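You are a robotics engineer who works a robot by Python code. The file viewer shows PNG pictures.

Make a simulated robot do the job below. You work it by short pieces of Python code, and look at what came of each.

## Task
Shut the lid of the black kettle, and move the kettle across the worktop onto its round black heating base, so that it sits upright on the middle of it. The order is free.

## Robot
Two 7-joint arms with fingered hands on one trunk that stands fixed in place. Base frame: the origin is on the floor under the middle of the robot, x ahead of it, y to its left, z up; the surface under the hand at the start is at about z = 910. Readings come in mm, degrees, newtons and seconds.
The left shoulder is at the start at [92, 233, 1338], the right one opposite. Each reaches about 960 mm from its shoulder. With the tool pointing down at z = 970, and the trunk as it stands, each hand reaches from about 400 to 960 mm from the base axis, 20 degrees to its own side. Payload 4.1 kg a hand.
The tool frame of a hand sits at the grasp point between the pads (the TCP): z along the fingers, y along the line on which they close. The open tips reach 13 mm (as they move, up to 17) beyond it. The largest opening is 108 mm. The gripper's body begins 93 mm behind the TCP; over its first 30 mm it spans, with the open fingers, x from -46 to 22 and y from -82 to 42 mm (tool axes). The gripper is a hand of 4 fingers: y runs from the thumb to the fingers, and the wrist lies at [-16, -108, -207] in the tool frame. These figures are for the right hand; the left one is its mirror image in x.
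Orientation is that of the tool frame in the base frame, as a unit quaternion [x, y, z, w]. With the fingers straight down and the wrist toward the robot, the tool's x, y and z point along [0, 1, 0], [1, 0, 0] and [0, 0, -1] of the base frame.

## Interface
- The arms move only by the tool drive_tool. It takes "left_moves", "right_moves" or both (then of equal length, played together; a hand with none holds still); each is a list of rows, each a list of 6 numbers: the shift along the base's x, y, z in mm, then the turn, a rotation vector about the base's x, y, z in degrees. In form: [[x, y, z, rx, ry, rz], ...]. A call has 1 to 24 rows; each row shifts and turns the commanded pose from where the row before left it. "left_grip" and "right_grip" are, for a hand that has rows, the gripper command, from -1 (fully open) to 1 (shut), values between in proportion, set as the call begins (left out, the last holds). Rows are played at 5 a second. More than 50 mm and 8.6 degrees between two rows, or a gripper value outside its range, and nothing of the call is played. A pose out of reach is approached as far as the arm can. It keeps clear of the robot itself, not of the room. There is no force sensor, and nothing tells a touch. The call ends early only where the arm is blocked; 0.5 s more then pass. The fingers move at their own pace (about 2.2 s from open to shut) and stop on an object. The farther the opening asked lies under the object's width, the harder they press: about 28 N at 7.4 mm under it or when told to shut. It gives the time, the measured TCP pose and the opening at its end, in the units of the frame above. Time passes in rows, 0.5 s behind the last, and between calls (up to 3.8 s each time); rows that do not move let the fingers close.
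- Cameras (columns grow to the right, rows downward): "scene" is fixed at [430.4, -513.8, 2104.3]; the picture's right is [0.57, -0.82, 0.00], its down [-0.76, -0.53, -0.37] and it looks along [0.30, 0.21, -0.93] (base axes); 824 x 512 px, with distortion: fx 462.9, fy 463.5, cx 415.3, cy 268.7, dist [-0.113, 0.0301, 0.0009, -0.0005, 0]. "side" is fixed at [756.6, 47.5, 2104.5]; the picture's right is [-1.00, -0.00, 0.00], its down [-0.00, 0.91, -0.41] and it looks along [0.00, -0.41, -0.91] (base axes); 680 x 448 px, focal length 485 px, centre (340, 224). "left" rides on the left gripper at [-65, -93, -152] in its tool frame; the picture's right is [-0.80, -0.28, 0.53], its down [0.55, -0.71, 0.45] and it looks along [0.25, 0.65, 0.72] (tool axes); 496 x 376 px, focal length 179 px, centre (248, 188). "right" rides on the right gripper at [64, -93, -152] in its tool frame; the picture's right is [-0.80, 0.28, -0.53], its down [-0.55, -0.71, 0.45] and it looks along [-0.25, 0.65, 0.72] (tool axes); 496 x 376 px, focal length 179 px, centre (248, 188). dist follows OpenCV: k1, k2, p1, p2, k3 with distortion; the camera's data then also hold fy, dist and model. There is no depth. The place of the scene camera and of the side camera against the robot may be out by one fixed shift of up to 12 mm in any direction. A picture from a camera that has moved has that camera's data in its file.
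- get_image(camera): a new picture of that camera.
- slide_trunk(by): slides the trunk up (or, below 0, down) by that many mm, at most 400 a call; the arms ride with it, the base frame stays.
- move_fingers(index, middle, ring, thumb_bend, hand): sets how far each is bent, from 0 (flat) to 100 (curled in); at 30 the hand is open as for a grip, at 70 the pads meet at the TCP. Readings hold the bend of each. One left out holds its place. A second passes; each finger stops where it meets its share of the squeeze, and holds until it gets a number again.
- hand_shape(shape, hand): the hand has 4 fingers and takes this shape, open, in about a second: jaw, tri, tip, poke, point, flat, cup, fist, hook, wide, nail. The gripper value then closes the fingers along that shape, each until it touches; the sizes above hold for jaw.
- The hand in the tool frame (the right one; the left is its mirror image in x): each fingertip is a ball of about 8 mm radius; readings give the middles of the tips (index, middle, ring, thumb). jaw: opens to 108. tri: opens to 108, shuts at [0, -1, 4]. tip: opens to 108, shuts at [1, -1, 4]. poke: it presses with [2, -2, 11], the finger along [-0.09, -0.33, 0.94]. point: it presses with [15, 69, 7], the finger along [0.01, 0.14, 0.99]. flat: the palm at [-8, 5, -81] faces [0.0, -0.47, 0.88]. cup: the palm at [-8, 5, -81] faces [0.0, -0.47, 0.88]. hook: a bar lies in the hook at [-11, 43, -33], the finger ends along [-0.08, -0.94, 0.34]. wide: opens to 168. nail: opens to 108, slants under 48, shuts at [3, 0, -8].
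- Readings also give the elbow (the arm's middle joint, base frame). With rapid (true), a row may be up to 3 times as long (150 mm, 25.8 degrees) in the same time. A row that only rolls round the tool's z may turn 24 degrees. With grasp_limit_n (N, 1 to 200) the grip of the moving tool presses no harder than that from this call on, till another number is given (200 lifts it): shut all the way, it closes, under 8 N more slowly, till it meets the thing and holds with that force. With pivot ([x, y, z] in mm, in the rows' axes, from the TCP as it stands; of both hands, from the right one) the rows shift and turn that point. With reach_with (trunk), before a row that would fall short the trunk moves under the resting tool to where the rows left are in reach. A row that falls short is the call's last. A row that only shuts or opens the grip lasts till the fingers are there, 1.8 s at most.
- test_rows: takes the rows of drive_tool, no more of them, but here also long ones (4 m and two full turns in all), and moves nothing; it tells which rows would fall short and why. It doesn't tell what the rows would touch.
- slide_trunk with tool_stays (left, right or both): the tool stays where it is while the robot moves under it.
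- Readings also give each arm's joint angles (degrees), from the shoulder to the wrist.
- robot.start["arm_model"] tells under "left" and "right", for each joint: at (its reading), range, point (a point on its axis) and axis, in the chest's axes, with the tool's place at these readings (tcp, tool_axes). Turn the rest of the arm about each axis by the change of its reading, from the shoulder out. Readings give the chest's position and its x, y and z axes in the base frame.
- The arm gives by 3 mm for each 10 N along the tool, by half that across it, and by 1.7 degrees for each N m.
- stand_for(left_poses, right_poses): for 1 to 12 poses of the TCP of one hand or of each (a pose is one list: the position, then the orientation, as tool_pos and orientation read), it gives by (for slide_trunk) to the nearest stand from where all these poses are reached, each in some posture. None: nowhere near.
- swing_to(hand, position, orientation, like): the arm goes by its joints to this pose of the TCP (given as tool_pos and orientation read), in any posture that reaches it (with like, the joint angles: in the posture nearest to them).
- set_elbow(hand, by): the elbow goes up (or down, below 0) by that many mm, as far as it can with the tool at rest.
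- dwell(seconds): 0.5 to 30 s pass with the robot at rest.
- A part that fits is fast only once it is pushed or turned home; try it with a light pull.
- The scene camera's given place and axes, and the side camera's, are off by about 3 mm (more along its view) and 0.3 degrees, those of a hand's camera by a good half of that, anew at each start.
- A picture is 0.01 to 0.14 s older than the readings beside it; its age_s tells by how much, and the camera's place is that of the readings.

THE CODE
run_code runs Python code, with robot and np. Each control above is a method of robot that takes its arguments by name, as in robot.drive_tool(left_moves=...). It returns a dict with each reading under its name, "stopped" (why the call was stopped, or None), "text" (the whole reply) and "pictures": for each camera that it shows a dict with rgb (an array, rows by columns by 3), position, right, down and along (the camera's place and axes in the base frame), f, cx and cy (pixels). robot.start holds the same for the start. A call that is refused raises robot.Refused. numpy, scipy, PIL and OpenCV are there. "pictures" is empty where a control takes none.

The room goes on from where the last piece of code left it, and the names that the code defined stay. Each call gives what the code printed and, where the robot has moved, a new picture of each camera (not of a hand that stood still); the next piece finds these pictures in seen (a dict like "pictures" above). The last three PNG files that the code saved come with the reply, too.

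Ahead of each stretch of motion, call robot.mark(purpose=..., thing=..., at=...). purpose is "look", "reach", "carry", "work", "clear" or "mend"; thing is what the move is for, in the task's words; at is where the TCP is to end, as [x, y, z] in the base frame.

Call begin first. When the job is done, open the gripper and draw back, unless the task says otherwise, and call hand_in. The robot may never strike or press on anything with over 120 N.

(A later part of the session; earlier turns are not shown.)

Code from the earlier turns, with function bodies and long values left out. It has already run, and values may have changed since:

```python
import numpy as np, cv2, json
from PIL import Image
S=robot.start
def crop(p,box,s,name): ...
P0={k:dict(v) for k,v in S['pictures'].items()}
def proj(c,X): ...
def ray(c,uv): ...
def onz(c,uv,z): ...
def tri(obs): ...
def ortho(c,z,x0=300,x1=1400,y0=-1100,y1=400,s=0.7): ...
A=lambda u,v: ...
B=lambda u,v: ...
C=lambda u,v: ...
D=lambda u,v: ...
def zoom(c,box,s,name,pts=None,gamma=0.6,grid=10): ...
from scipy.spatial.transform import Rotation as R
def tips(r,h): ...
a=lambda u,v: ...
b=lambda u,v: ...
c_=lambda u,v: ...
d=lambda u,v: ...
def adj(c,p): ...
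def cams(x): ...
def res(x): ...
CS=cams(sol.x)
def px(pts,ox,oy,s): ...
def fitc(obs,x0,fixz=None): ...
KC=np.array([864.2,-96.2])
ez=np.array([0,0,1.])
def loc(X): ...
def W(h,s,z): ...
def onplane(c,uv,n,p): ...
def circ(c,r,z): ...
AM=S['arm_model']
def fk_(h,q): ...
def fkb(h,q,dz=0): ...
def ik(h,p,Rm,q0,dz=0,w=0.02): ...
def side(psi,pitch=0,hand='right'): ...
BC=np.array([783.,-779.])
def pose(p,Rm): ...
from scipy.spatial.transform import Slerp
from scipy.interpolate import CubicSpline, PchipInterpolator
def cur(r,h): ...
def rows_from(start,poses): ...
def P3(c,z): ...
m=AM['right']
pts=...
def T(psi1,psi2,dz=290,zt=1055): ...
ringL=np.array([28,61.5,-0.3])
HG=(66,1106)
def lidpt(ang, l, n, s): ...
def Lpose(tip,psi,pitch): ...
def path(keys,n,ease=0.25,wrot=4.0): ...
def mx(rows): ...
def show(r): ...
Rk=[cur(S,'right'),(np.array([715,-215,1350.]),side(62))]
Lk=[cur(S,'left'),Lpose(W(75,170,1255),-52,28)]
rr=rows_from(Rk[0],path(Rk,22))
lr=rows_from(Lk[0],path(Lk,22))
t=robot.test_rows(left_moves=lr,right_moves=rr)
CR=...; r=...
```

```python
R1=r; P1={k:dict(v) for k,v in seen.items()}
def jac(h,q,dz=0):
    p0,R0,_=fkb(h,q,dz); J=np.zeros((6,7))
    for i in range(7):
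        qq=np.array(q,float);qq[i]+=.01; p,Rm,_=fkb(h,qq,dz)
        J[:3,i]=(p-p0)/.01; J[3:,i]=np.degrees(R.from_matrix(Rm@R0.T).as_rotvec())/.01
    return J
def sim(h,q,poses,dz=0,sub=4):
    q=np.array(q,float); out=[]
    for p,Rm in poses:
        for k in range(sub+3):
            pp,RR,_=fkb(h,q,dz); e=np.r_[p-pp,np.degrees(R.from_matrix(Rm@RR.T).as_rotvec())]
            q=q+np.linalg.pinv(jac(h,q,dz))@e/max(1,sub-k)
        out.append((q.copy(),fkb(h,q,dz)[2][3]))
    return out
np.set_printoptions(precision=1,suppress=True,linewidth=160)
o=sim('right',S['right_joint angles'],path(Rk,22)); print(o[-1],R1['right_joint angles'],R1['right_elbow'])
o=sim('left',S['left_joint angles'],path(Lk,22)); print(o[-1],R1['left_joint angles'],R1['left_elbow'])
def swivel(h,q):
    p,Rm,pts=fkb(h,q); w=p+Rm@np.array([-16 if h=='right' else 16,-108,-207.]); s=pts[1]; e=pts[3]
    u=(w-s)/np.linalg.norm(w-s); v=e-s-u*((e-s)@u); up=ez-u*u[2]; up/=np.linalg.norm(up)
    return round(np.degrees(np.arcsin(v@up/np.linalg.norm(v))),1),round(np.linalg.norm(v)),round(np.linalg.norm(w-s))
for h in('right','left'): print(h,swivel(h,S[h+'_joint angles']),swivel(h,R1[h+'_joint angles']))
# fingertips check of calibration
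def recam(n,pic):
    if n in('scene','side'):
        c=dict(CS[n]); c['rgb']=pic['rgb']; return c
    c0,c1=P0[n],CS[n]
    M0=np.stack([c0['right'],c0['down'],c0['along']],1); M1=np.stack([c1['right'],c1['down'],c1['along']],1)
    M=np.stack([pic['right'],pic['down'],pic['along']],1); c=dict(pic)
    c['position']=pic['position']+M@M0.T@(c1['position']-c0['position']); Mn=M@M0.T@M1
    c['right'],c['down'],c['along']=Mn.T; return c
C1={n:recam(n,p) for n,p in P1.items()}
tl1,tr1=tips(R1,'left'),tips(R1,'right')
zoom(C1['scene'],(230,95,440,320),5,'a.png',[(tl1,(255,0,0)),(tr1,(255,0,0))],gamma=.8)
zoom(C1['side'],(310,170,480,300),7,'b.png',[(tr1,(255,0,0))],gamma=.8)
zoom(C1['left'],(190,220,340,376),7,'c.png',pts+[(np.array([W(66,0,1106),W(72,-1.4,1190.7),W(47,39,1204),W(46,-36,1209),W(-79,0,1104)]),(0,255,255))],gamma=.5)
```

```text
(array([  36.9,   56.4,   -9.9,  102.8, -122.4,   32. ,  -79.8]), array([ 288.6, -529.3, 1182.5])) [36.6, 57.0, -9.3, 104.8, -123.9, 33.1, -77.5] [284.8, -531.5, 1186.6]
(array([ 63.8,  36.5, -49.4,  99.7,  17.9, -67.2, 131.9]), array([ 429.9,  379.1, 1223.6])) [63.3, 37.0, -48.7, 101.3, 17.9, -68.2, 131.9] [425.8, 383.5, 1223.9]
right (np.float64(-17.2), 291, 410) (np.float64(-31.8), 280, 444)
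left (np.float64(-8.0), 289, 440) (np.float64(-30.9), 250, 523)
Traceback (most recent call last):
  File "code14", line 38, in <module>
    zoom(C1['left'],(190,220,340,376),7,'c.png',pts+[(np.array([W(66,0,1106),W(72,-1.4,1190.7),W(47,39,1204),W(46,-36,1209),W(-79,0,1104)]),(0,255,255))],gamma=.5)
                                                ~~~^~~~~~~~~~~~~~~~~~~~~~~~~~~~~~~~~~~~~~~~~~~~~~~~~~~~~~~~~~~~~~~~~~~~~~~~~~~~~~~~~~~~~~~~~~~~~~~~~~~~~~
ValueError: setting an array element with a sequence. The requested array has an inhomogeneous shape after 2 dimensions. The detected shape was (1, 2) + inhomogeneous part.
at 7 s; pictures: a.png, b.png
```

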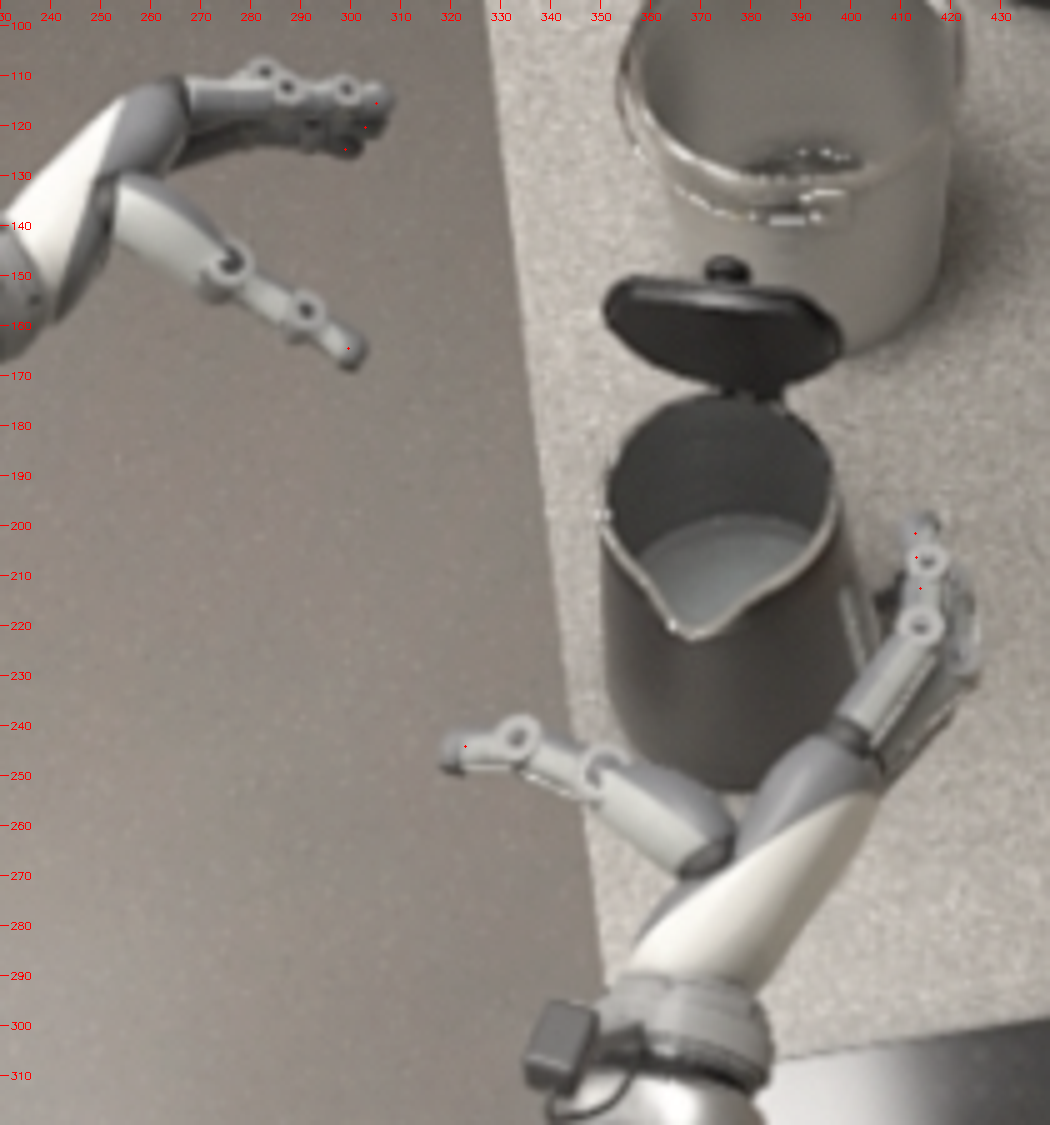

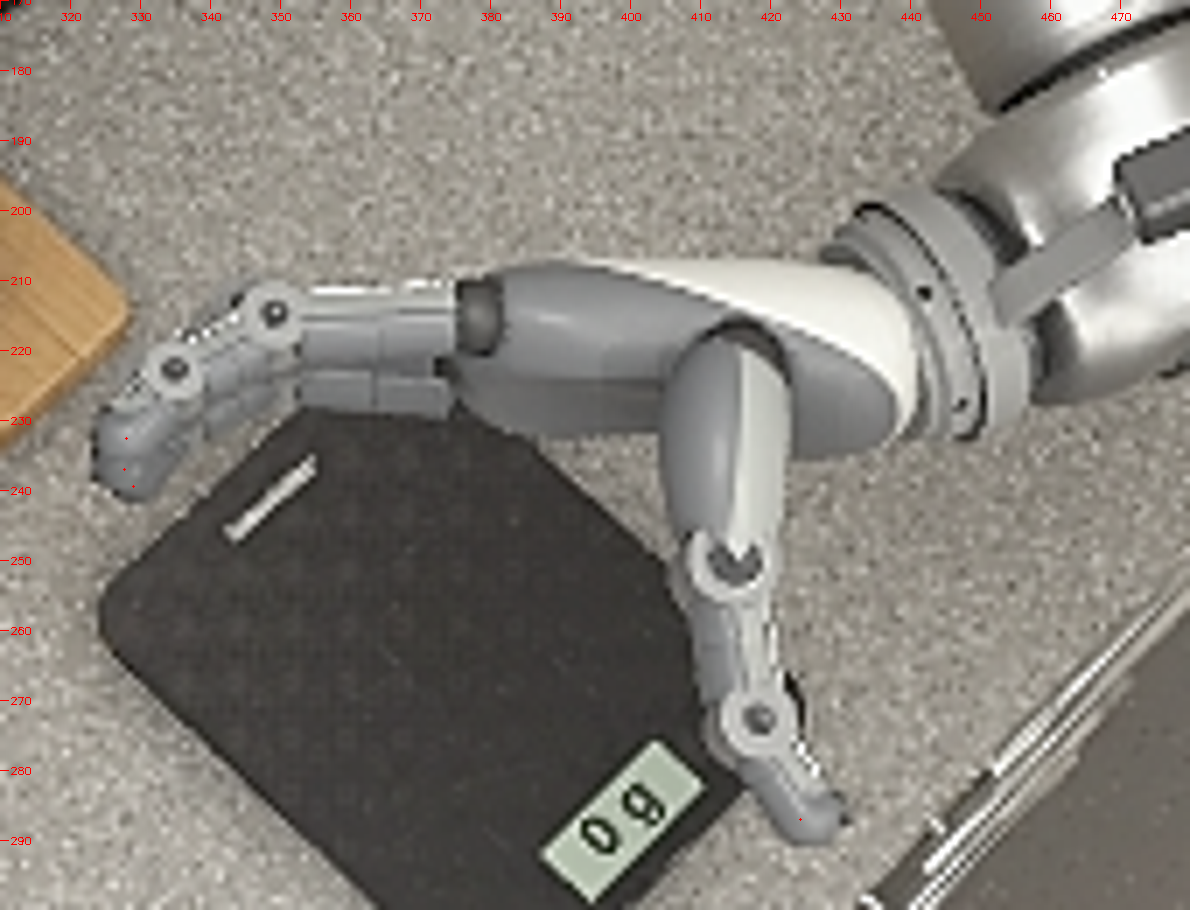

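```python
pR,RRm=cur(R1,'right')
def intool(X): return RRm.T@(np.asarray(X)-pR)
s1=lambda u,v:np.array([u/5+230,v/5+95]); s2=lambda u,v:np.array([u/7+310,v/7+170])
for nm,u1,u2 in [('idx DIP',(928,562),(175,369)),('idx PIP',(921,626),(275,312)),('idx MCP',(848,735),(480,318)),('th IP',(520,738),(760,717)),('th MCP',(604,768),(735,565)),('th base',(708,857),(745,340))]:
    X,e=tri([(C1['scene'],s1(*u1)),(C1['side'],s2(*u2))]); print(nm,intool(X),e)
# top view of the hand in its own frame
def handview(c,xlev):
    ys=np.arange(-130,130,.25); zs=np.arange(80,-160,-.25); Y,Z=np.meshgrid(ys,zs)
    Pt=np.stack([np.full(Y.size,xlev),Y.ravel(),Z.ravel()],-1)@RRm.T+pR
    uv=proj(c,Pt).reshape(Y.shape+(2,)).astype(np.float32)
    im=cv2.remap(c['rgb'],uv[...,0]-.5,uv[...,1]-.5,cv2.INTER_CUBIC)
    for v in range(-120,130,20): cv2.line(im,((v+130)*4,0),((v+130)*4,im.shape[0]),(255,255,0),1); cv2.putText(im,str(v),((v+130)*4+2,12),0,.4,(255,0,0),1)
    for v in range(-160,80,20): cv2.line(im,(0,(80-v)*4),(im.shape[1],(80-v)*4),(255,255,0),1); cv2.putText(im,str(v),(2,(80-v)*4-2),0,.4,(255,0,0),1)
    cv2.circle(im,(130*4,(80+5)*4),65*4,(255,0,0),1)
    return im
Image.fromarray(handview(C1['scene'],0)).save('a.png');Image.fromarray(handview(C1['side'],0)).save('b.png')
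kpts=[(circ(KC,78,916),(255,0,0)),(circ(KC,61,1102),(0,255,0))]
zoom(C1['left'],(190,220,340,376),7,'c.png',kpts+[(np.array([W(66,0,1106),W(72,-1.4,1190.7),W(47,39,1204),W(46,-36,1209),W(-79,0,1104)]),(0,255,255))],gamma=.5);
```

```text
idx DIP [ 18.5  87.  -37.3] [array([ 0., -0.]), array([-0., -0.])]
idx PIP [ 21.   72.5 -60.5] [array([0., 0.]), array([-0., -0.])]
idx MCP [ 15.1  30.7 -84.6] [array([-0.6,  0.3]), array([-0.6, -0.3])]
th IP [  4.6 -70.8 -28.5] [array([-0.,  0.]), array([-0., -0.])]
th MCP [ 12.8 -49.9 -56.6] [array([-0.3,  0.1]), array([-0.3, -0.2])]
th base [  20.1  -30.4 -106.4] [array([ 0.7, -0.3]), array([0.7, 0.4])]
at 7 s; pictures: a.png, b.png, c.png
```

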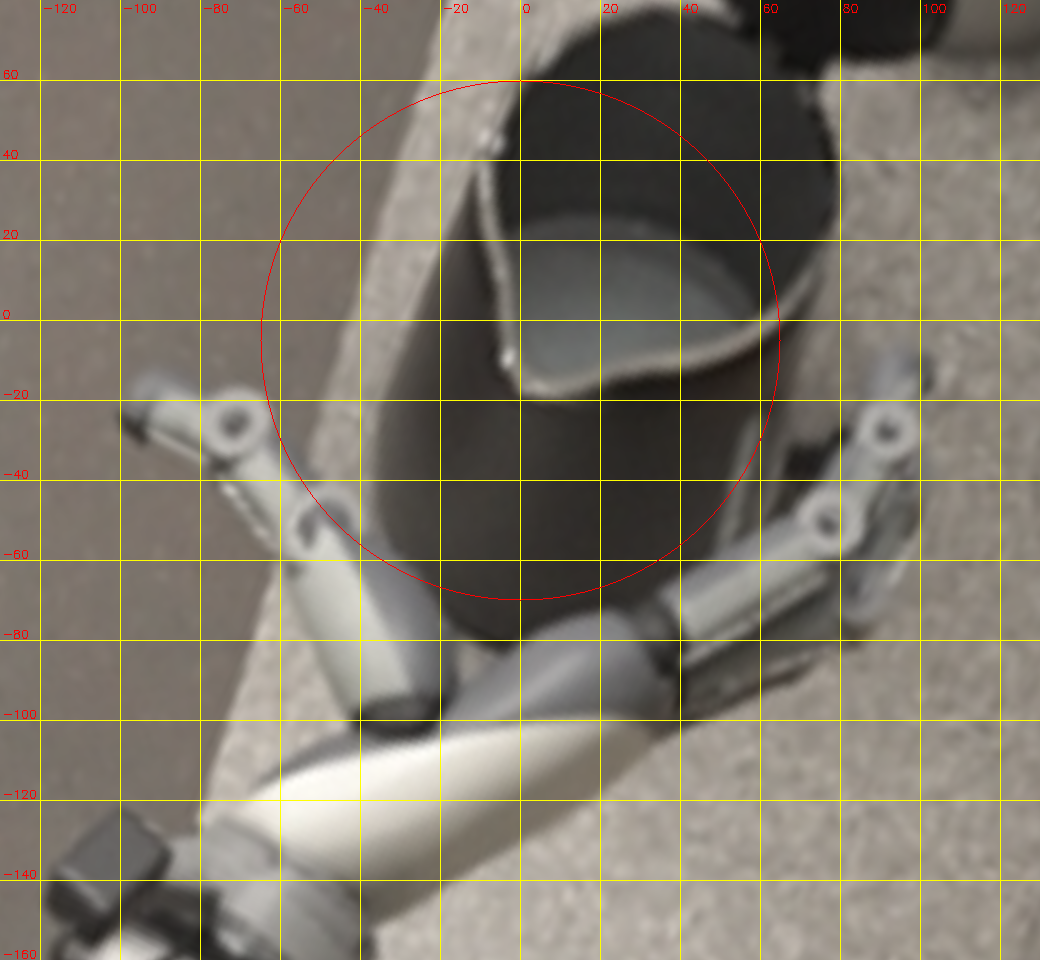

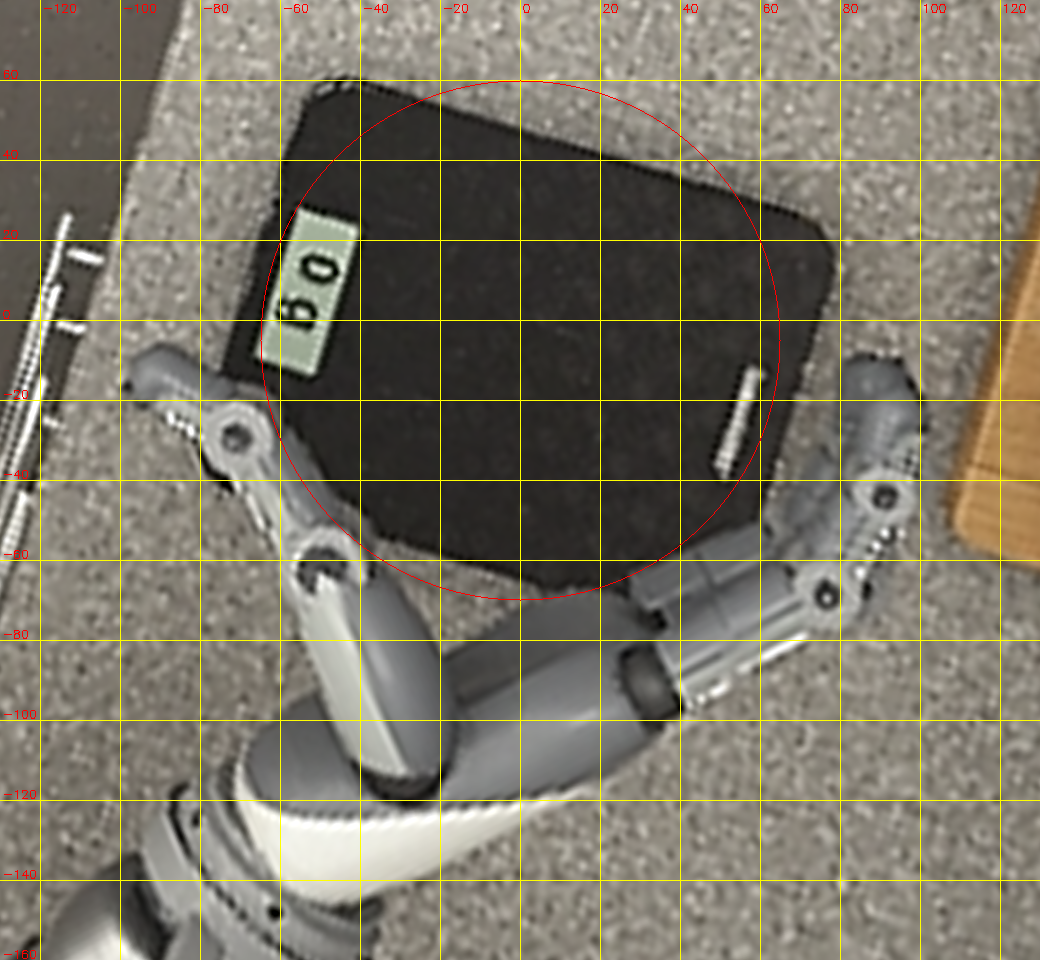

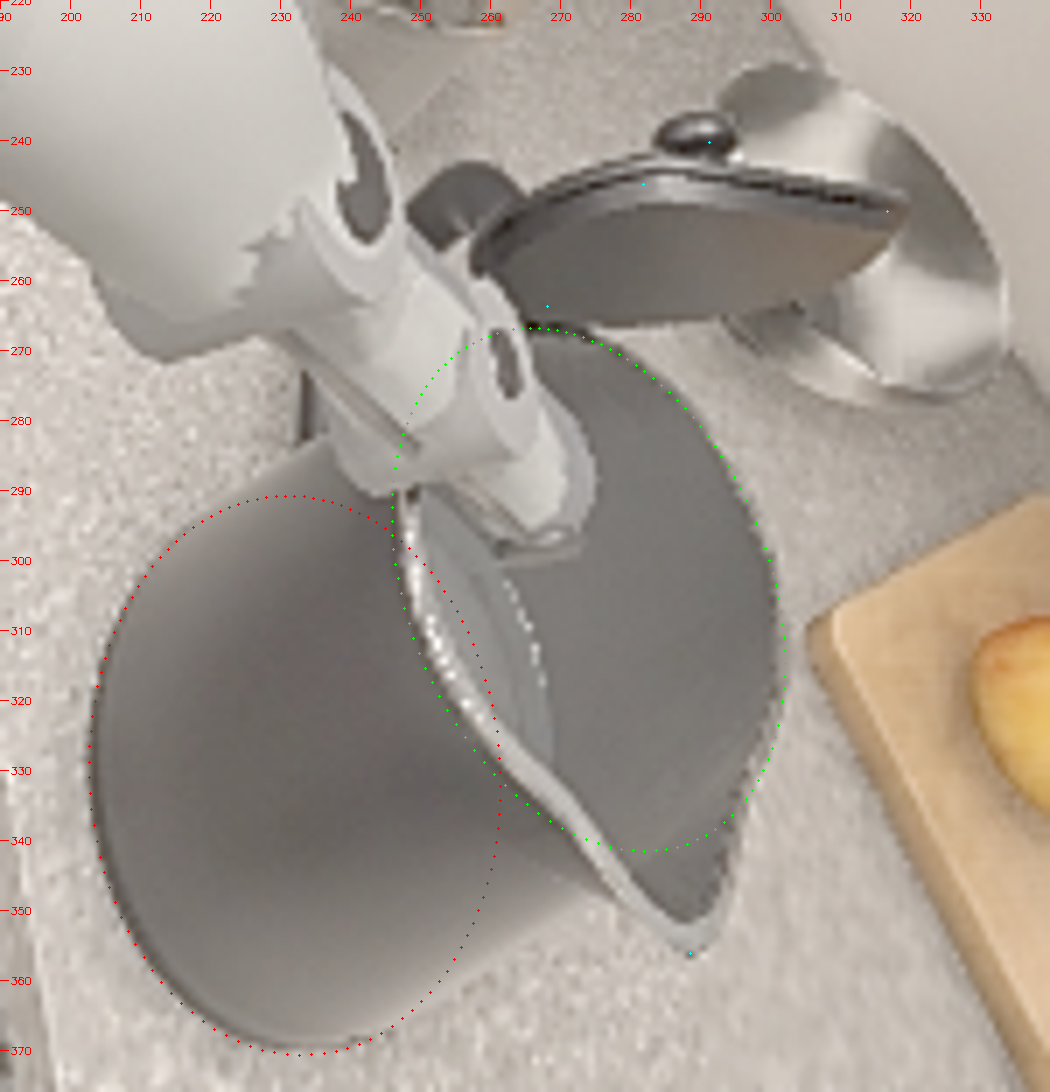

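```python
cT=np.array([0,13.,-5.])
def G(c,z,psi,cc=cT):
    Rm=side(psi); return (P3(c,z)-Rm@np.asarray(cc,float),Rm)
ZT=1060
def keys_in(psi1=98): return [G(KC,ZT,76,[0,-2,95]),G(KC,ZT,87,[0,8,35]),G(KC,ZT,psi1)]
def keys_carry(psi1=98,psi2=-37): return [G(KC,ZT,psi1),G(KC,ZT+25,psi1),G((835,-170),ZT+60,psi1-22),G((775,-370),ZT+70,32),G((735,-570),ZT+70,-15),G((755,-715),ZT+60,psi2+2),G(BC,ZT+45,psi2),G(BC,ZT+11,psi2)]
def elbow_to(h,q,by,dz):
    q=np.array(q,float); p0,R0,pts=fkb(h,q,dz); z0=pts[3][2]
    for i in range(400):
        if abs(fkb(h,q,dz)[2][3][2]-z0)>=abs(by): break
        n=np.linalg.svd(jac(h,q,dz))[2][-1]
        if (fkb(h,q+n*.1,dz)[2][3][2]-fkb(h,q,dz)[2][3][2])*by<0: n=-n
        q=sim(h,q+n*1.0,[(p0,R0)],dz,1)[0][0]
    return q
for dz,by in [(-200,0),(-230,0),(-230,80),(-260,120)]:
    q=elbow_to('right',R1['right_joint angles'],by,dz) if by else R1['right_joint angles']
    st=(CR[0]+[0,0,dz],CR[1])
    ps=path([st]+keys_in(),12,0)+path(keys_carry(),24,0)
    o=sim('right',q,ps,dz)
    print('dz',dz,'by',by,'start elbow',fkb('right',q,dz)[2][3])
    for i in list(range(2,36,3))+[35]: print('  ',i,o[i][0],o[i][1],'edge',round((o[i][1][0]-o[i][1][1]-818)/1.414),swivel('right',o[i][0]))
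```

```text
dz -200 by 0 start elbow [ 285.6 -532.3  984.6]
   2 [  41.9   49.1  -22.5   79.8  -82.7   19.3 -127.1] [ 327.9 -487.2  964.6] edge -2 (np.float64(-35.3), 230, 547)
   5 [  45.6   35.8  -15.2   62.6  -69.7   31.3 -154.8] [ 368.3 -414.4  935.9] edge -25 (np.float64(-52.1), 186, 611)
   8 [  52.9   29.1  -14.2   49.   -63.5   42.7 -167.1] [ 406.2 -363.6  955.4] edge -34 (np.float64(-59.7), 148, 652)
   11 [  62.6   23.4  -15.    30.2  -57.3   58.6 -178.8] [ 442.4 -310.4  999.1] edge -46 (np.float64(-67.8), 93, 693)
   14 [  51.9   36.2  -18.3   63.1  -70.9   34.6 -148.6] [ 393.2 -405.7  968.8] edge -14 (np.float64(-50.3), 188, 610)
   17 [  47.1   56.3  -25.5   83.8 -112.6   18.7  -89.4] [ 329.5 -512.2 1015.8] edge 17 (np.float64(-25.2), 238, 534)
   20 [  35.3   50.9   -2.    99.5 -150.1   41.2  -65.8] [ 292.9 -510.6  954.2] edge -10 (np.float64(-38.5), 263, 488)
   23 [  31.3   46.7    6.8  107.5 -171.3   57.6  -57.8] [ 280.7 -499.1  924.2] edge -27 (np.float64(-45.3), 272, 470)
   26 [  31.7   43.7    9.4  108.9 -190.2   70.5  -53.6] [ 287.3 -485.4  913.6] edge -32 (np.float64(-49.5), 268, 482)
   29 [  35.5   42.9    9.8  100.5 -206.2   76.4  -49.8] [ 307.2 -477.2  924.4] edge -24 (np.float64(-52.2), 245, 533)
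   32 [  43.2   43.8    9.8   79.7 -218.3   72.7  -42.3] [ 340.7 -471.5  960.8] edge -4 (np.float64(-54.5), 189, 619)
   35 [  51.3   44.2    9.    52.9 -227.7   59.8  -28.6] [ 371.3 -461.5 1000.9] edge 10 (np.float64(-53.7), 110, 693)
   35 [  51.3   44.2    9.    52.9 -227.7   59.8  -28.6] [ 371.3 -461.5 1000.9] edge 10 (np.float64(-53.7), 110, 693)
dz -230 by 0 start elbow [ 285.6 -532.3  954.6]
   2 [  43.7   49.6  -22.    79.3  -84.2   21.  -124.6] [ 334.5 -487.   944.6] edge 2 (np.float64(-35.5), 229, 548)
   5 [  48.2   37.2  -15.7   62.5  -71.2   32.3 -150.9] [ 377.  -418.4  923.5] edge -16 (np.float64(-51.0), 186, 611)
   8 [  55.1   30.3  -14.7   49.6  -64.8   43.1 -163.3] [ 413.1 -366.7  941.1] edge -27 (np.float64(-58.7), 150, 651)
   11 [  64.1   24.6  -15.    32.   -58.6   58.2 -175. ] [ 445.6 -315.1  980.6] edge -41 (np.float64(-66.4), 98, 690)
   14 [  54.4   37.8  -18.8   63.3  -72.5   35.3 -144.5] [ 399.8 -410.1  957.3] edge -6 (np.float64(-49.1), 189, 608)
   17 [  49.8   57.5  -25.2   83.9 -112.5   21.3  -87.6] [ 335.1 -513.6 1002.7] edge 22 (np.float64(-25.2), 238, 533)
   20 [  38.9   55.    -4.7   99.4 -148.7   42.7  -62.2] [ 299.3 -523.1  955.7] edge 3 (np.float64(-34.7), 263, 487)
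   23 [  34.8   52.6    3.1  107.2 -168.8   60.1  -53.2] [ 286.4 -520.2  932.2] edge -8 (np.float64(-39.5), 272, 470)
   26 [  35.1   50.8    4.7  108.2 -186.3   74.3  -48.9] [ 291.1 -512.9  925.9] edge -10 (np.float64(-42.0), 268, 482)
   29 [  38.5   50.3    4.    99.6 -200.8   81.   -45.8] [ 307.7 -506.1  936.3] edge -3 (np.float64(-43.6), 245, 533)
   32 [  45.9   50.     2.9   78.8 -212.1   76.9  -39.9] [ 338.4 -494.9  965.8] edge 11 (np.float64(-45.7), 189, 619)
   35 [  53.4   48.6    1.8   53.  -220.8   63.1  -28.5] [ 368.5 -476.7  995.1] edge 19 (np.float64(-45.1), 113, 690)
   35 [  53.4   48.6    1.8   53.  -220.8   63.1  -28.5] [ 368.5 -476.7  995.1] edge 19 (np.float64(-45.1), 113, 690)
dz -230 by 80 start elbow [ 274.7 -565.3 1035.4]
   2 [  75.9   70.6  -76.7   81.8 -118.1   -8.8  -55.5] [ 338.3 -525.7 1138.4] edge 33 (np.float64(14.1), 233, 544)
   5 [  86.6   61.2  -94.1   65.7 -130.3  -22.8  -35. ] [ 388.6 -470.4 1162.2] edge 29 (np.float64(28.0), 190, 608)
   8 [  90.5   51.5 -100.    53.2 -138.2  -34.6  -22.6] [ 425.8 -414.2 1164. ] edge 16 (np.float64(35.8), 154, 648)
   11 [  91.    40.5 -101.7   36.2 -145.9  -51.6  -11.8] [ 456.  -349.1 1146.8] edge -9 (np.float64(44.6), 103, 689)
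   14 [  95.6   59.7  -99.    67.  -134.1  -23.3  -26.1] [ 394.5 -448.7 1205.5] edge 18 (np.float64(31.1), 192, 605)
   17 [  63.2   68.8  -49.    85.9 -126.    11.2  -57.3] [ 327.8 -536.  1092.5] edge 32 (np.float64(-3.2), 240, 530)
   20 [  44.9   67.1  -20.3  100.6 -153.3   38.7  -42.1] [ 286.7 -556.5 1027.5] edge 18 (np.float64(-17.3), 264, 486)
   23 [  39.7   66.9  -13.   107.3 -168.3   59.3  -34. ] [ 269.6 -563.  1012.3] edge 10 (np.float64(-20.0), 273, 468)
   26 [  39.9   66.   -12.1  107.2 -180.2   76.9  -30.9] [ 273.  -560.1 1008.5] edge 11 (np.float64(-21.2), 268, 480)
   29 [  43.2   64.4  -13.7   97.8 -190.5   86.   -29.9] [ 289.5 -550.8 1011.7] edge 16 (np.float64(-22.6), 244, 531)
   32 [  49.9   61.   -15.6   76.5 -199.8   82.4  -27.7] [ 322.5 -530.  1022. ] edge 24 (np.float64(-25.0), 188, 618)
   35 [  56.5   55.5  -16.9   50.4 -208.2   67.3  -20. ] [ 360.6 -497.3 1029.5] edge 28 (np.float64(-24.3), 112, 689)
   35 [  56.5   55.5  -16.9   50.4 -208.2   67.3  -20. ] [ 360.6 -497.3 1029.5] edge 28 (np.float64(-24.3), 112, 689)
dz -260 by 120 start elbow [ 271.4 -572.2 1045.9]
   2 [  77.3   71.2  -74.    83.  -130.9   -5.1  -42.1] [ 337.1 -525.6 1117.4] edge 32 (np.float64(13.5), 233, 545)
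   5 [  88.2   62.3  -90.9   67.  -139.1  -19.9  -26.5] [ 384.6 -472.5 1143.9] edge 28 (np.float64(26.1), 191, 608)
   8 [  91.6   52.9  -95.9   54.9 -145.6  -32.1  -16.5] [ 421.2 -418.9 1145.2] edge 16 (np.float64(32.8), 156, 647)
   11 [  92.1   42.5  -96.8   38.7 -152.3  -49.2   -7.8] [ 451.6 -357.6 1130.3] edge -6 (np.float64(40.1), 108, 686)
   14 [  97.3   60.8  -96.2   68.3 -142.3  -20.6  -17.7] [ 388.9 -451.1 1187.2] edge 16 (np.float64(29.3), 193, 606)
   17 [  76.2   73.2  -63.2   87.7 -137.6   10.4  -36.3] [ 325.4 -534.1 1123.4] edge 29 (np.float64(6.8), 241, 530)
   20 [  60.5   77.6  -41.2  101.3 -155.5   37.   -24.6] [ 281.5 -567.  1087.8] edge 22 (np.float64(-1.6), 265, 484)
   23 [  57.    80.2  -37.2  106.9 -164.4   58.7  -17.5] [ 262.4 -577.3 1088. ] edge 15 (np.float64(-1.5), 273, 466)
   26 [  57.4   79.7  -37.5  105.7 -170.7   77.5  -15.5] [ 265.7 -575.6 1087.2] edge 17 (np.float64(-1.7), 268, 478)
   29 [  59.5   76.9  -39.1   95.3 -177.2   87.7  -16.2] [ 282.8 -566.5 1082.6] edge 22 (np.float64(-2.7), 244, 530)
   32 [  63.2   71.   -40.6   73.5 -184.6   84.8  -17. ] [ 317.1 -544.3 1074.7] edge 31 (np.float64(-4.6), 188, 617)
   35 [  65.9   62.4  -40.9   47.6 -192.    69.8  -12.9] [ 359.5 -508.  1058. ] edge 35 (np.float64(-2.4), 113, 687)
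   35 [  65.9   62.4  -40.9   47.6 -192.    69.8  -12.9] [ 359.5 -508.  1058. ] edge 35 (np.float64(-2.4), 113, 687)
at 7 s; pictures: none, as the robot has not moved
```

```python
robot.mark(purpose='reach',thing='black kettle',at=[715,-215,1100])
r=robot.set_elbow(hand='right',by=150); show(r)
if r['right_elbow'][2]>1290:
    r=robot.slide_trunk(by=-250,tool_stays='left'); show(r)
R2=r
```

```text
None {'time_s': 7.9, 'left_tool_pos': [808.1, 39.1, 1279.9], 'left_orientation': [0.376, 0.77, -0.226, 0.464], 'left_grip_width': 107.4, 'left_shape': 'jaw', 'left_bend': [30.0, 30.0, 30.0, 30.0], 'left_fingertips': [[-8.8, 60.7, 3.8], [9.9, 61.5, 4.1], [28.0, 61.5, -0.3], [6.8, -61.0, 2.5]], 'left_joint angles': [63.7, 37.4, -49.3, 101.3, 18.1, -67.9, 132.4], 'left_elbow': [428.3, 385.2, 1227.5], 'right_tool_pos': [710.1, -214.6, 1351.0], 'right_orientation': [0.605, 0.363, 0.607, -0.365], 'right_grip_width': 167.5, 'right_shape': 'wide', 'right_bend': [12.0, 14.0, 10.0, 0.0], 'right_fingertips': [[8.7, 90.9, -19.6], [-10.5, 91.7, -19.0], [-28.7, 91.8, -22.3], [-9.6, -89.3, -15.3]], 'right_joint angles': [55.0, 77.7, -40.3, 109.4, -148.0, 21.0, -30.7], 'right_elbow': [271.8, -576.7, 1330.5], 'trunk travel left (down, up)': [-825.0, 115.0], 'chest position': [5.2, -2.1, 1318.8]}
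None {'time_s': 12.1, 'left_tool_pos': [808.6, 39.6, 1280.2], 'left_orientation': [0.376, 0.77, -0.227, 0.463], 'left_grip_width': 107.4, 'left_shape': 'jaw', 'left_bend': [30.0, 30.0, 30.0, 30.0], 'left_fingertips': [[-8.8, 60.7, 3.8], [9.9, 61.5, 4.1], [28.0, 61.5, -0.3], [6.8, -61.0, 2.5]], 'left_joint angles': [89.2, 38.6, -41.6, 89.2, 40.9, -78.8, 121.0], 'left_elbow': [455.0, 341.4, 1145.7], 'right_tool_pos': [710.6, -214.0, 1102.3], 'right_orientation': [0.606, 0.363, 0.606, -0.366], 'right_grip_width': 167.5, 'right_shape': 'wide', 'right_bend': [12.0, 14.0, 10.0, 0.0], 'right_fingertips': [[8.7, 90.9, -19.6], [-10.5, 91.7, -19.0], [-28.7, 91.8, -22.3], [-9.6, -89.3, -15.3]], 'right_joint angles': [55.7, 78.1, -41.2, 109.5, -148.7, 21.0, -29.5], 'right_elbow': [269.2, -574.3, 1083.3], 'trunk travel left (down, up)': [-575.0, 365.0], 'chest position': [5.4, -1.3, 1069.8]}
at 12 s; pictures: scene, right, side
```

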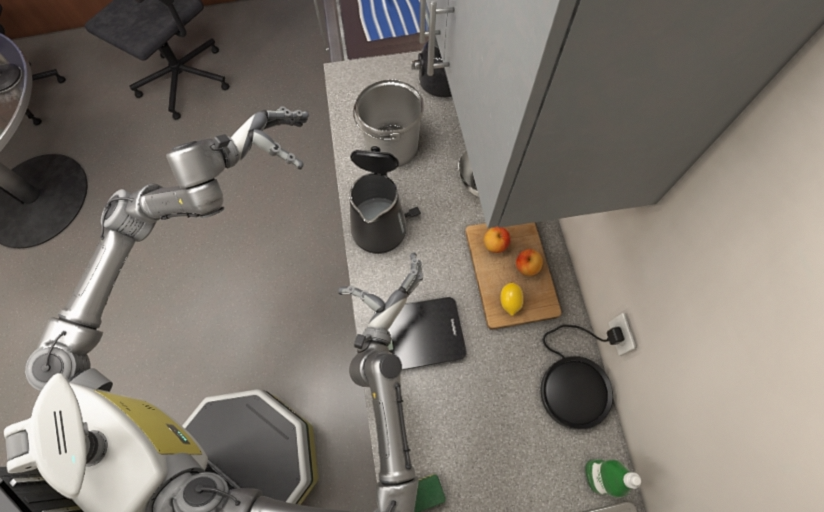

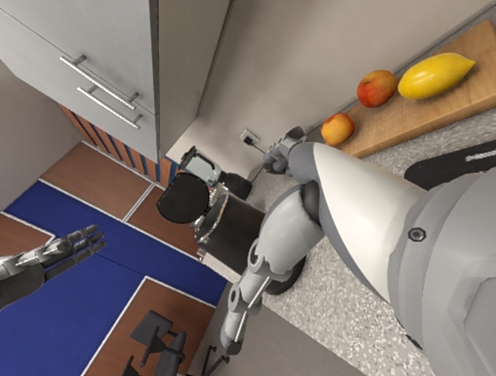

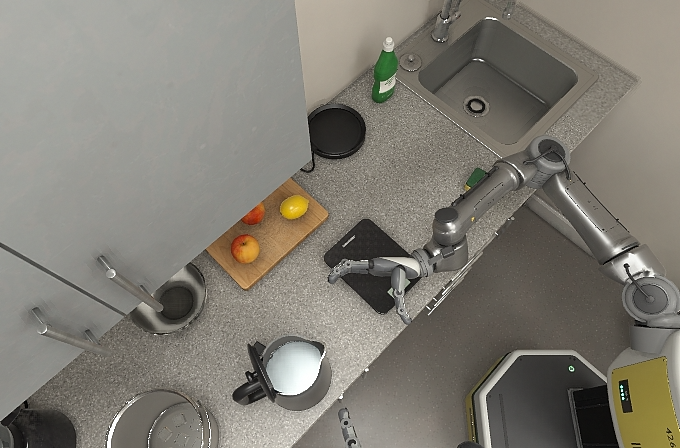

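```python
C2={n:recam(n,p) for n,p in seen.items()}
zoom(C2['right'],(150,160,320,305),6,'a.png',kpts+[(np.array([W(66,0,1106),W(72,-1.4,1190.7),W(47,39,1204),W(46,-36,1209),W(-79,0,1104)]),(0,255,255))],gamma=.5)
def rk(z): return 78-(z-916)/186*18
def seg(a,b,n=6): return [np.array(a,float)+(np.array(b,float)-a)*t for t in np.linspace(0,1,n)]
HP=[(p,9) for x in(9,-10,-28) for p in seg((x,31,-84),(x,72.5,-60.5))+seg((x,72.5,-60.5),(x,87,-37))+seg((x,87,-37),(x,91,-19))]
HP+=[(p,11) for p in seg((0,-50,-56),(-5,-71,-28))+seg((-5,-71,-28),(-9,-89,-15))]+[(p,14) for p in seg((5,-33,-98),(0,-47,-62))]
HP+=[(np.array([x,y,z],float),0) for x in(20,-10,-45) for y,z in[(0,-81),(10,-76),(20,-73),(27,-74)]]
def clear(p,Rm,c=KC):
    o=[]
    for q,rad in HP:
        X=Rm@q+p; o.append(np.linalg.norm(X[:2]-c)-rk(X[2])-rad)
    o=np.array(o); return np.round([o[:54].min(),o[54:72].min(),o[72:].min()],1)
kin=[cur(R2,'right'),G(KC,ZT+8,72,[0,8,105]),G(KC,ZT,86,[0,9,42]),G(KC,ZT,96,[0,12,6])]
pin=path(kin,14)
for p,Rm in pin: print(p,clear(p,Rm))
print(clear(*G(KC,ZT,98)))
allp=pin[1::2]+[G(KC,ZT,98)]+path(keys_carry(),16,0)
t=robot.test_rows(right_moves=rows_from(kin[0],allp)); print(t['text'])
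o=sim('right',R2['right_joint angles'],pin+[G(KC,ZT,98)]+path(keys_carry(),24,0),-250)
for i in range(0,39,2): print(i,o[i][0],o[i][1])
```

```text
[ 716.8 -214.  1100.4] [120.2 177.1 186.8]
[ 733.8 -213.4 1095.2] [111.4 162.1 174.9]
[ 756.5 -211.5 1088.3] [100.8 141.7 159. ]
[ 779.1 -208.1 1081.4] [ 91.4 121.3 143.4]
[ 798.6 -203.6 1075.6] [ 84.2 103.5 129.9]
[ 814.5 -198.2 1070.8] [ 78.4  88.5 118.5]
[ 826.6 -192.  1067.3] [ 72.3  76.9 108.3]
[ 837.2 -179.8 1064.2] [60.4 64.1 93.1]
[ 846.1 -162.7 1061.7] [45.9 48.7 74. ]
[ 851.5 -144.8 1060.2] [32.1 35.1 54.9]
[ 852.5 -129.3 1060. ] [20.1 26.7 38.4]
[ 852.8 -115.9 1060. ] [11.8 19.6 24.2]
[ 852.9 -106.7 1060. ] [ 8.  13.8 14.4]
[ 852.9 -103.4 1060. ] [ 7.1 11.6 11. ]
[ 2.   4.7 -0.1]
right hand would fall short: row 16, 17, 18 (row 16: joint 5 at its end (1 is at the shoulder); short by 11.0 mm and 3.0 degrees; another posture of the arm reaches the last pose; with reach_with the robot looks for a place from which the rows are in reach)
right fingertips at the last pose, as now bent (base frame): [[727.0, -833.0, 1079.0], [726.0, -834.0, 1060.0], [723.0, -832.0, 1042.0], [838.0, -691.0, 1059.0]]
0 [  57.1   77.6  -43.4  107.  -147.8   18.8  -30.4] [ 275.8 -570.7 1084.5]
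2 [  64.8   74.6  -54.5   96.6 -144.5    9.3  -33.4] [ 303.9 -553.3 1095.8]
4 [  75.1   70.3  -69.4   84.6 -143.7   -1.9  -31. ] [ 339.4 -524.9 1118. ]
6 [  81.6   65.4  -79.1   74.9 -146.6  -11.   -25. ] [ 368.2 -495.7 1132. ]
8 [  86.1   58.2  -86.    63.6 -151.7  -22.8  -16.9] [ 401.  -455.1 1138.2]
10 [  88.    51.4  -88.3   53.5 -156.1  -33.5  -11.1] [ 426.3 -415.7 1135. ]
12 [  88.6   45.6  -88.6   44.1 -159.6  -43.4   -7.1] [ 443.6 -381.8 1128.2]
14 [  88.9   43.   -88.3   40.2 -161.   -47.3   -5.8] [ 450.5 -365.6 1124.8]
16 [  93.2   54.2  -90.3   59.6 -155.5  -28.6   -8.2] [ 416.3 -422.  1169.3]
18 [  90.1   66.5  -84.1   77.8 -148.2   -7.9  -18.1] [ 365.4 -488.5 1173.5]
20 [  77.3   73.5  -65.4   89.6 -148.3   11.3  -24.7] [ 325.1 -533.7 1137.9]
22 [  67.5   77.7  -52.1   99.1 -156.6   28.8  -19.6] [ 292.3 -559.2 1117.4]
24 [  63.6   80.9  -47.6  104.9 -162.3   43.8  -14.3] [ 270.  -572.  1116.5]
26 [  62.3   82.3  -46.4  107.6 -165.9   58.3  -11.4] [ 260.6 -576.7 1118.1]
28 [  62.3   82.3  -46.4  107.4 -168.7   71.4  -10.2] [ 260.8 -576.6 1118. ]
30 [  63.1   80.8  -47.   103.4 -171.7   82.3  -10.4] [ 269.5 -572.4 1115.1]
32 [  64.1   78.8  -47.9   95.2 -174.9   87.5  -11.1] [ 281.4 -566.2 1111. ]
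34 [  65.3   75.5  -48.6   81.9 -178.5   86.5  -11.9] [ 300.  -555.4 1104. ]
36 [  68.2   69.3  -48.8   61.3 -183.3   78.6  -12.7] [ 333.8 -531.1 1096.2]
38 [  68.1   63.2  -48.9   46.4 -187.8   69.8   -9. ] [ 360.8 -507.1 1076.8]
at 12 s; pictures: scene, side, a.png
```

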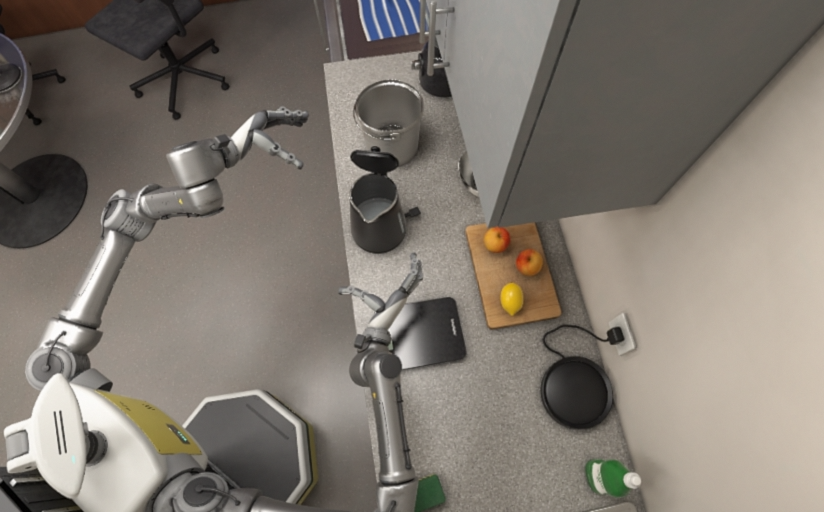

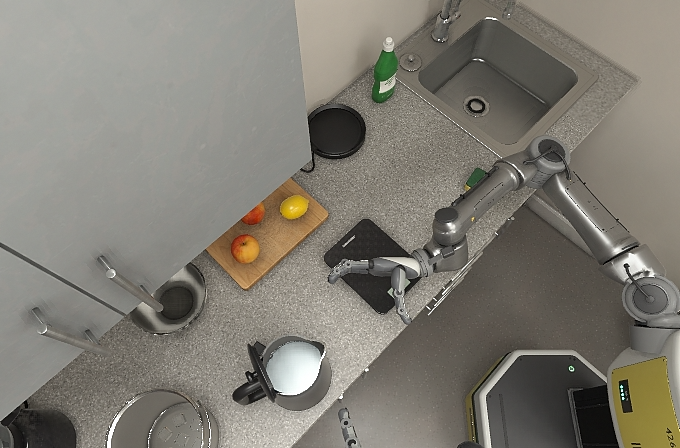

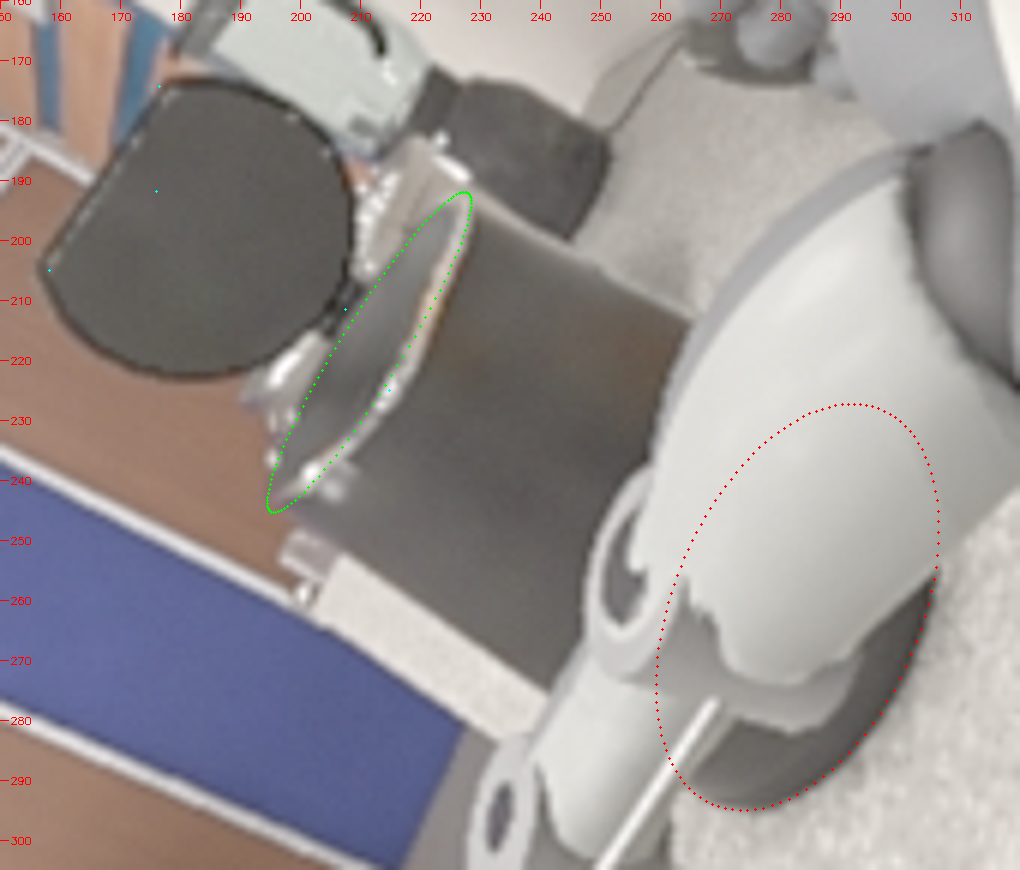

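```python
def tst(keys,n=20,lab=''):
    allp=kin[1:3]+[G(KC,ZT,98)]+(path(keys,n,0) if n else keys[1:])
    t=robot.test_rows(right_moves=rows_from(kin[0],allp)); print(lab,t['text'].split('\nright fingertips')[0][:260])
def wristkeys(rad,zs,psi2=-37):
    ks=[G(KC,ZT,98),G(KC,ZT+25,98)]
    for (ang,rr_,psi),z in zip(rad,zs):
        Rm=side(psi); w=np.array([90+rr_*np.cos(np.radians(ang)),-234+rr_*np.sin(np.radians(ang)),z-16])
        ks.append((w-Rm@np.array([-16,-108,-207.]),Rm))
    return ks+[G(BC,ZT+45,psi2),G(BC,ZT+11,psi2)]
tst(keys_carry(),21,'base21'); tst(keys_carry(),0,'long')
for rmid in (520,580,640):
  for zz in (50,90,130):
    ks=wristkeys([(-9,(690+rmid)/2,75),(-14,rmid,35),(-20,rmid,-10),(-26,(685+rmid)/2,-35)],[ZT+zz*.8,ZT+zz,ZT+zz,ZT+zz*.8])
    tst(ks,21,f'{rmid} {zz}')
    o=sim('right',R2['right_joint angles'],pin+[G(KC,ZT,98)]+path(ks,24,0),-250)
    print('   j5',np.array([x[0][4] for x in o[14::3]]),'elbow z',np.array([x[1][2] for x in o[14::3]]), [ (k[0]+k[1]@cT).round() for k in ks[2:6]])
```

```text
base21 right hand would fall short: row 14, 15, 16, 17, 18 (row 14: joint 5 at its end (1 is at the shoulder); short by 26.0 mm and 6.0 degrees; another posture of the arm reaches the last pose; with reach_with the robot looks for a place from which the rows are in r
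long right hand would fall short: row 7, 8 (row 7: joint 5 at its end (1 is at the shoulder); short by 163.0 mm and 37.0 degrees; another posture of the arm reaches the last pose; with reach_with the robot looks for a place from which the rows are in reach)
520 50 right hand would fall short: row 13, 14, 15, 16, 17, 18, 19, 20, 21, 22 (row 13: joint 5 at its end (1 is at the shoulder); short by 21.0 mm and 5.0 degrees; another posture of the arm reaches the last pose; with reach_with the robot looks for a place from whi
   j5 [-161.  -151.2 -149.8 -163.2 -170.1 -174.1 -177.9 -183.1 -191. ] elbow z [1124.8 1162.2 1113.3 1083.1 1082.7 1086.9 1087.  1080.7 1067.5] [array([ 857., -165., 1100.]), array([ 829., -343., 1110.]), array([ 757., -566., 1110.]), array([ 728., -713., 1100.])]
520 90 right hand would fall short: row 14 (row 14: joint 5 at its end (1 is at the shoulder); short by 10.0 mm and 2.0 degrees; another posture of the arm reaches the last pose; with reach_with the robot looks for a place from which the rows are in reach)
   j5 [-161.  -152.7 -149.7 -159.7 -164.7 -167.4 -170.1 -174.2 -180.9] elbow z [1124.8 1184.  1161.3 1142.6 1144.6 1148.2 1146.4 1134.3 1095.7] [array([ 857., -165., 1132.]), array([ 829., -343., 1150.]), array([ 757., -566., 1150.]), array([ 728., -713., 1132.])]
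520 130 every row is in reach
   j5 [-161.  -154.4 -149.8 -155.8 -159.5 -161.4 -163.6 -166.3 -170.6] elbow z [1124.8 1201.7 1207.1 1197.4 1198.8 1200.4 1196.6 1180.  1120.8] [array([ 857., -165., 1164.]), array([ 829., -343., 1190.]), array([ 757., -566., 1190.]), array([ 728., -713., 1164.])]
580 50 right hand would fall short: row 13, 14, 15, 16, 17, 18, 19, 20, 21, 22, 23, 24 (row 13: joint 5 at its end (1 is at the shoulder); short by 9.0 mm and 2.0 degrees; another posture of the arm reaches the last pose; with reach_with the robot looks for a place f
   j5 [-161.  -154.  -148.9 -160.3 -169.5 -174.4 -177.9 -181.3 -187.9] elbow z [1124.8 1160.5 1138.9 1097.7 1088.7 1090.3 1092.3 1090.6 1076.5] [array([ 886., -170., 1100.]), array([ 888., -358., 1110.]), array([ 813., -587., 1110.]), array([ 755., -726., 1100.])]
580 90 every row is in reach
   j5 [-161.  -155.3 -150.2 -157.5 -164.2 -167.4 -169.6 -172.  -177.1] elbow z [1124.8 1179.8 1178.7 1154.2 1149.7 1152.  1152.6 1145.9 1105.6] [array([ 886., -170., 1132.]), array([ 888., -358., 1150.]), array([ 813., -587., 1150.]), array([ 755., -726., 1132.])]
580 130 every row is in reach
   j5 [-161.  -156.5 -151.8 -154.3 -158.7 -160.6 -161.7 -163.1 -165.9] elbow z [1124.8 1195.8 1215.8 1208.5 1206.5 1208.3 1206.6 1192.8 1130.7] [array([ 886., -170., 1164.]), array([ 888., -358., 1190.]), array([ 813., -587., 1190.]), array([ 755., -726., 1164.])]
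640 50 right hand would fall short: row 14, 15, 16, 17 (row 14: joint 5 at its end (1 is at the shoulder); short by 23.0 mm and 5.0 degrees; another posture of the arm reaches the last pose; with reach_with the robot looks for a place from which the rows are in reach
   j5 [-161.  -156.8 -151.9 -155.5 -167.4 -173.5 -176.9 -178.4 -182.6] elbow z [1124.8 1155.2 1155.  1126.  1106.8 1105.3 1106.7 1107.2 1091.2] [array([ 916., -174., 1100.]), array([ 946., -372., 1110.]), array([ 869., -607., 1110.]), array([ 782., -739., 1100.])]
640 90 every row is in reach
   j5 [-161.  -157.8 -153.7 -154.4 -161.7 -165.1 -166.5 -167.3 -170. ] elbow z [1124.8 1172.7 1185.3 1175.9 1165.9 1166.8 1167.1 1165.  1122.1] [array([ 916., -174., 1132.]), array([ 946., -372., 1150.]), array([ 869., -607., 1150.]), array([ 782., -739., 1132.])]
640 130 every row is in reach
   j5 [-161.  -158.7 -155.7 -153.4 -155.2 -155.8 -155.1 -155.  -156. ] elbow z [1124.8 1187.9 1213.5 1223.1 1222.6 1225.  1223.  1213.2 1147.4] [array([ 916., -174., 1164.]), array([ 946., -372., 1190.]), array([ 869., -607., 1190.]), array([ 782., -739., 1164.])]
at 12 s; pictures: scene, side
```

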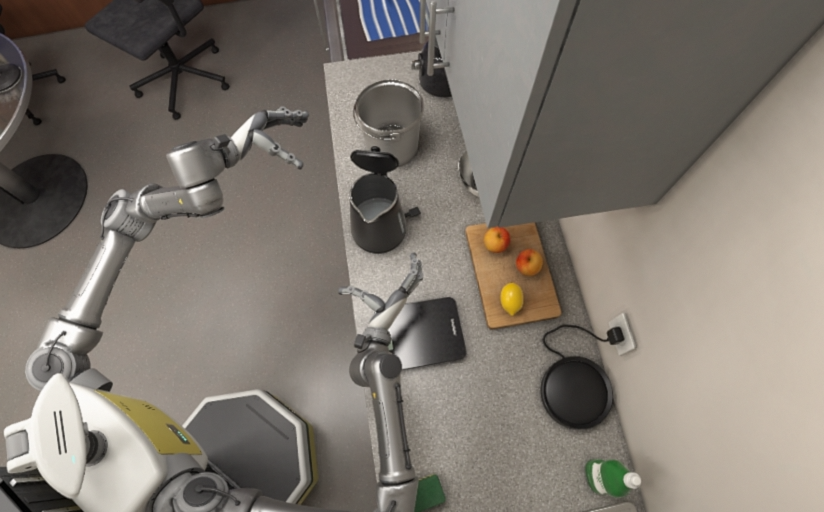

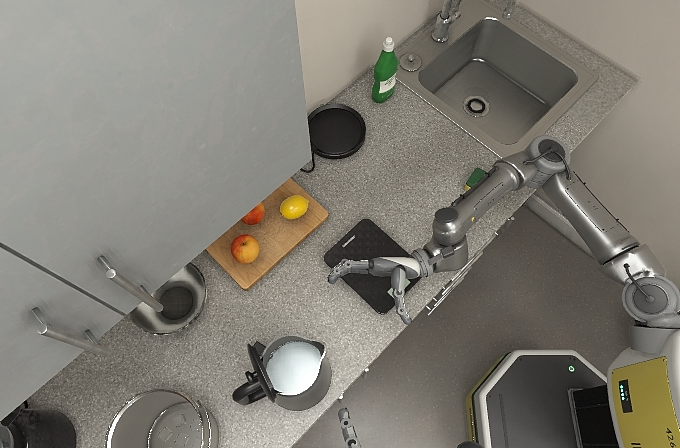

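```python
lin=[cur(R2,'left'),Lpose(W(97,85,1218),-60,28),Lpose(W(88,31,1192),-64,28)]
rr=rows_from(kin[0],path(kin,15)); lr=rows_from(lin[0],path(lin,15)); print(mx(rr),mx(lr))
t=robot.test_rows(left_moves=lr,right_moves=rr); print(t['text'])
if 'every row is in reach' in t['text']:
    robot.mark(purpose='reach',thing='black kettle',at=G(KC,ZT,98)[0].tolist())
    r=robot.drive_tool(left_moves=lr,right_moves=rr); show(r); R3=r
    for h,k in(('left',lin),('right',kin)):
        p,Rm=cur(r,h); print(h,'err',p-k[-1][0],np.degrees(R.from_matrix(Rm@k[-1][1].T).as_rotvec()))
```

```text
(np.float64(22.8), np.float64(3.9)) (np.float64(12.0), np.float64(1.1))
every row is in reach
left fingertips at the last pose, as now bent (base frame): [[935.0, -45.0, 1223.0], [932.0, -36.0, 1206.0], [927.0, -26.0, 1192.0], [821.0, -90.0, 1210.0]]
right fingertips at the last pose, as now bent (base frame): [[947.0, -113.0, 1067.0], [948.0, -113.0, 1048.0], [948.0, -117.0, 1030.0], [767.0, -129.0, 1048.0]]
None {'time_s': 15.3, 'left_tool_pos': [875.6, -63.8, 1217.1], 'left_orientation': [0.452, 0.729, -0.272, 0.436], 'left_grip_width': 107.4, 'left_shape': 'jaw', 'left_bend': [30.0, 30.0, 30.0, 30.0], 'left_fingertips': [[-8.8, 60.7, 3.8], [9.9, 61.5, 4.1], [28.0, 61.5, -0.3], [6.8, -61.0, 2.5]], 'left_joint angles': [89.9, 25.4, -45.5, 68.4, 42.3, -59.5, 109.8], 'left_elbow': [474.0, 260.4, 1123.3], 'right_tool_pos': [856.3, -102.2, 1058.7], 'right_orientation': [0.473, 0.525, 0.475, -0.525], 'right_grip_width': 167.5, 'right_shape': 'wide', 'right_bend': [12.0, 14.0, 10.0, 0.0], 'right_fingertips': [[8.7, 90.9, -19.6], [-10.5, 91.7, -19.0], [-28.7, 91.8, -22.3], [-9.6, -89.3, -15.3]], 'right_joint angles': [93.0, 43.8, -102.7, 41.6, -143.8, -47.6, -13.3], 'right_elbow': [448.1, -368.6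, 1149.1], 'trunk travel left (down, up)': [-575.0, 365.0], 'chest position': [5.5, 0.0, 1075.2]}
left err [-1.7  2.2  0.5] [0.1 0.2 0.3]
right err [ 3.4  1.2 -1.3] [ 0.1 -0.1 -0.2]
at 15 s; pictures: scene, right, left, side
```

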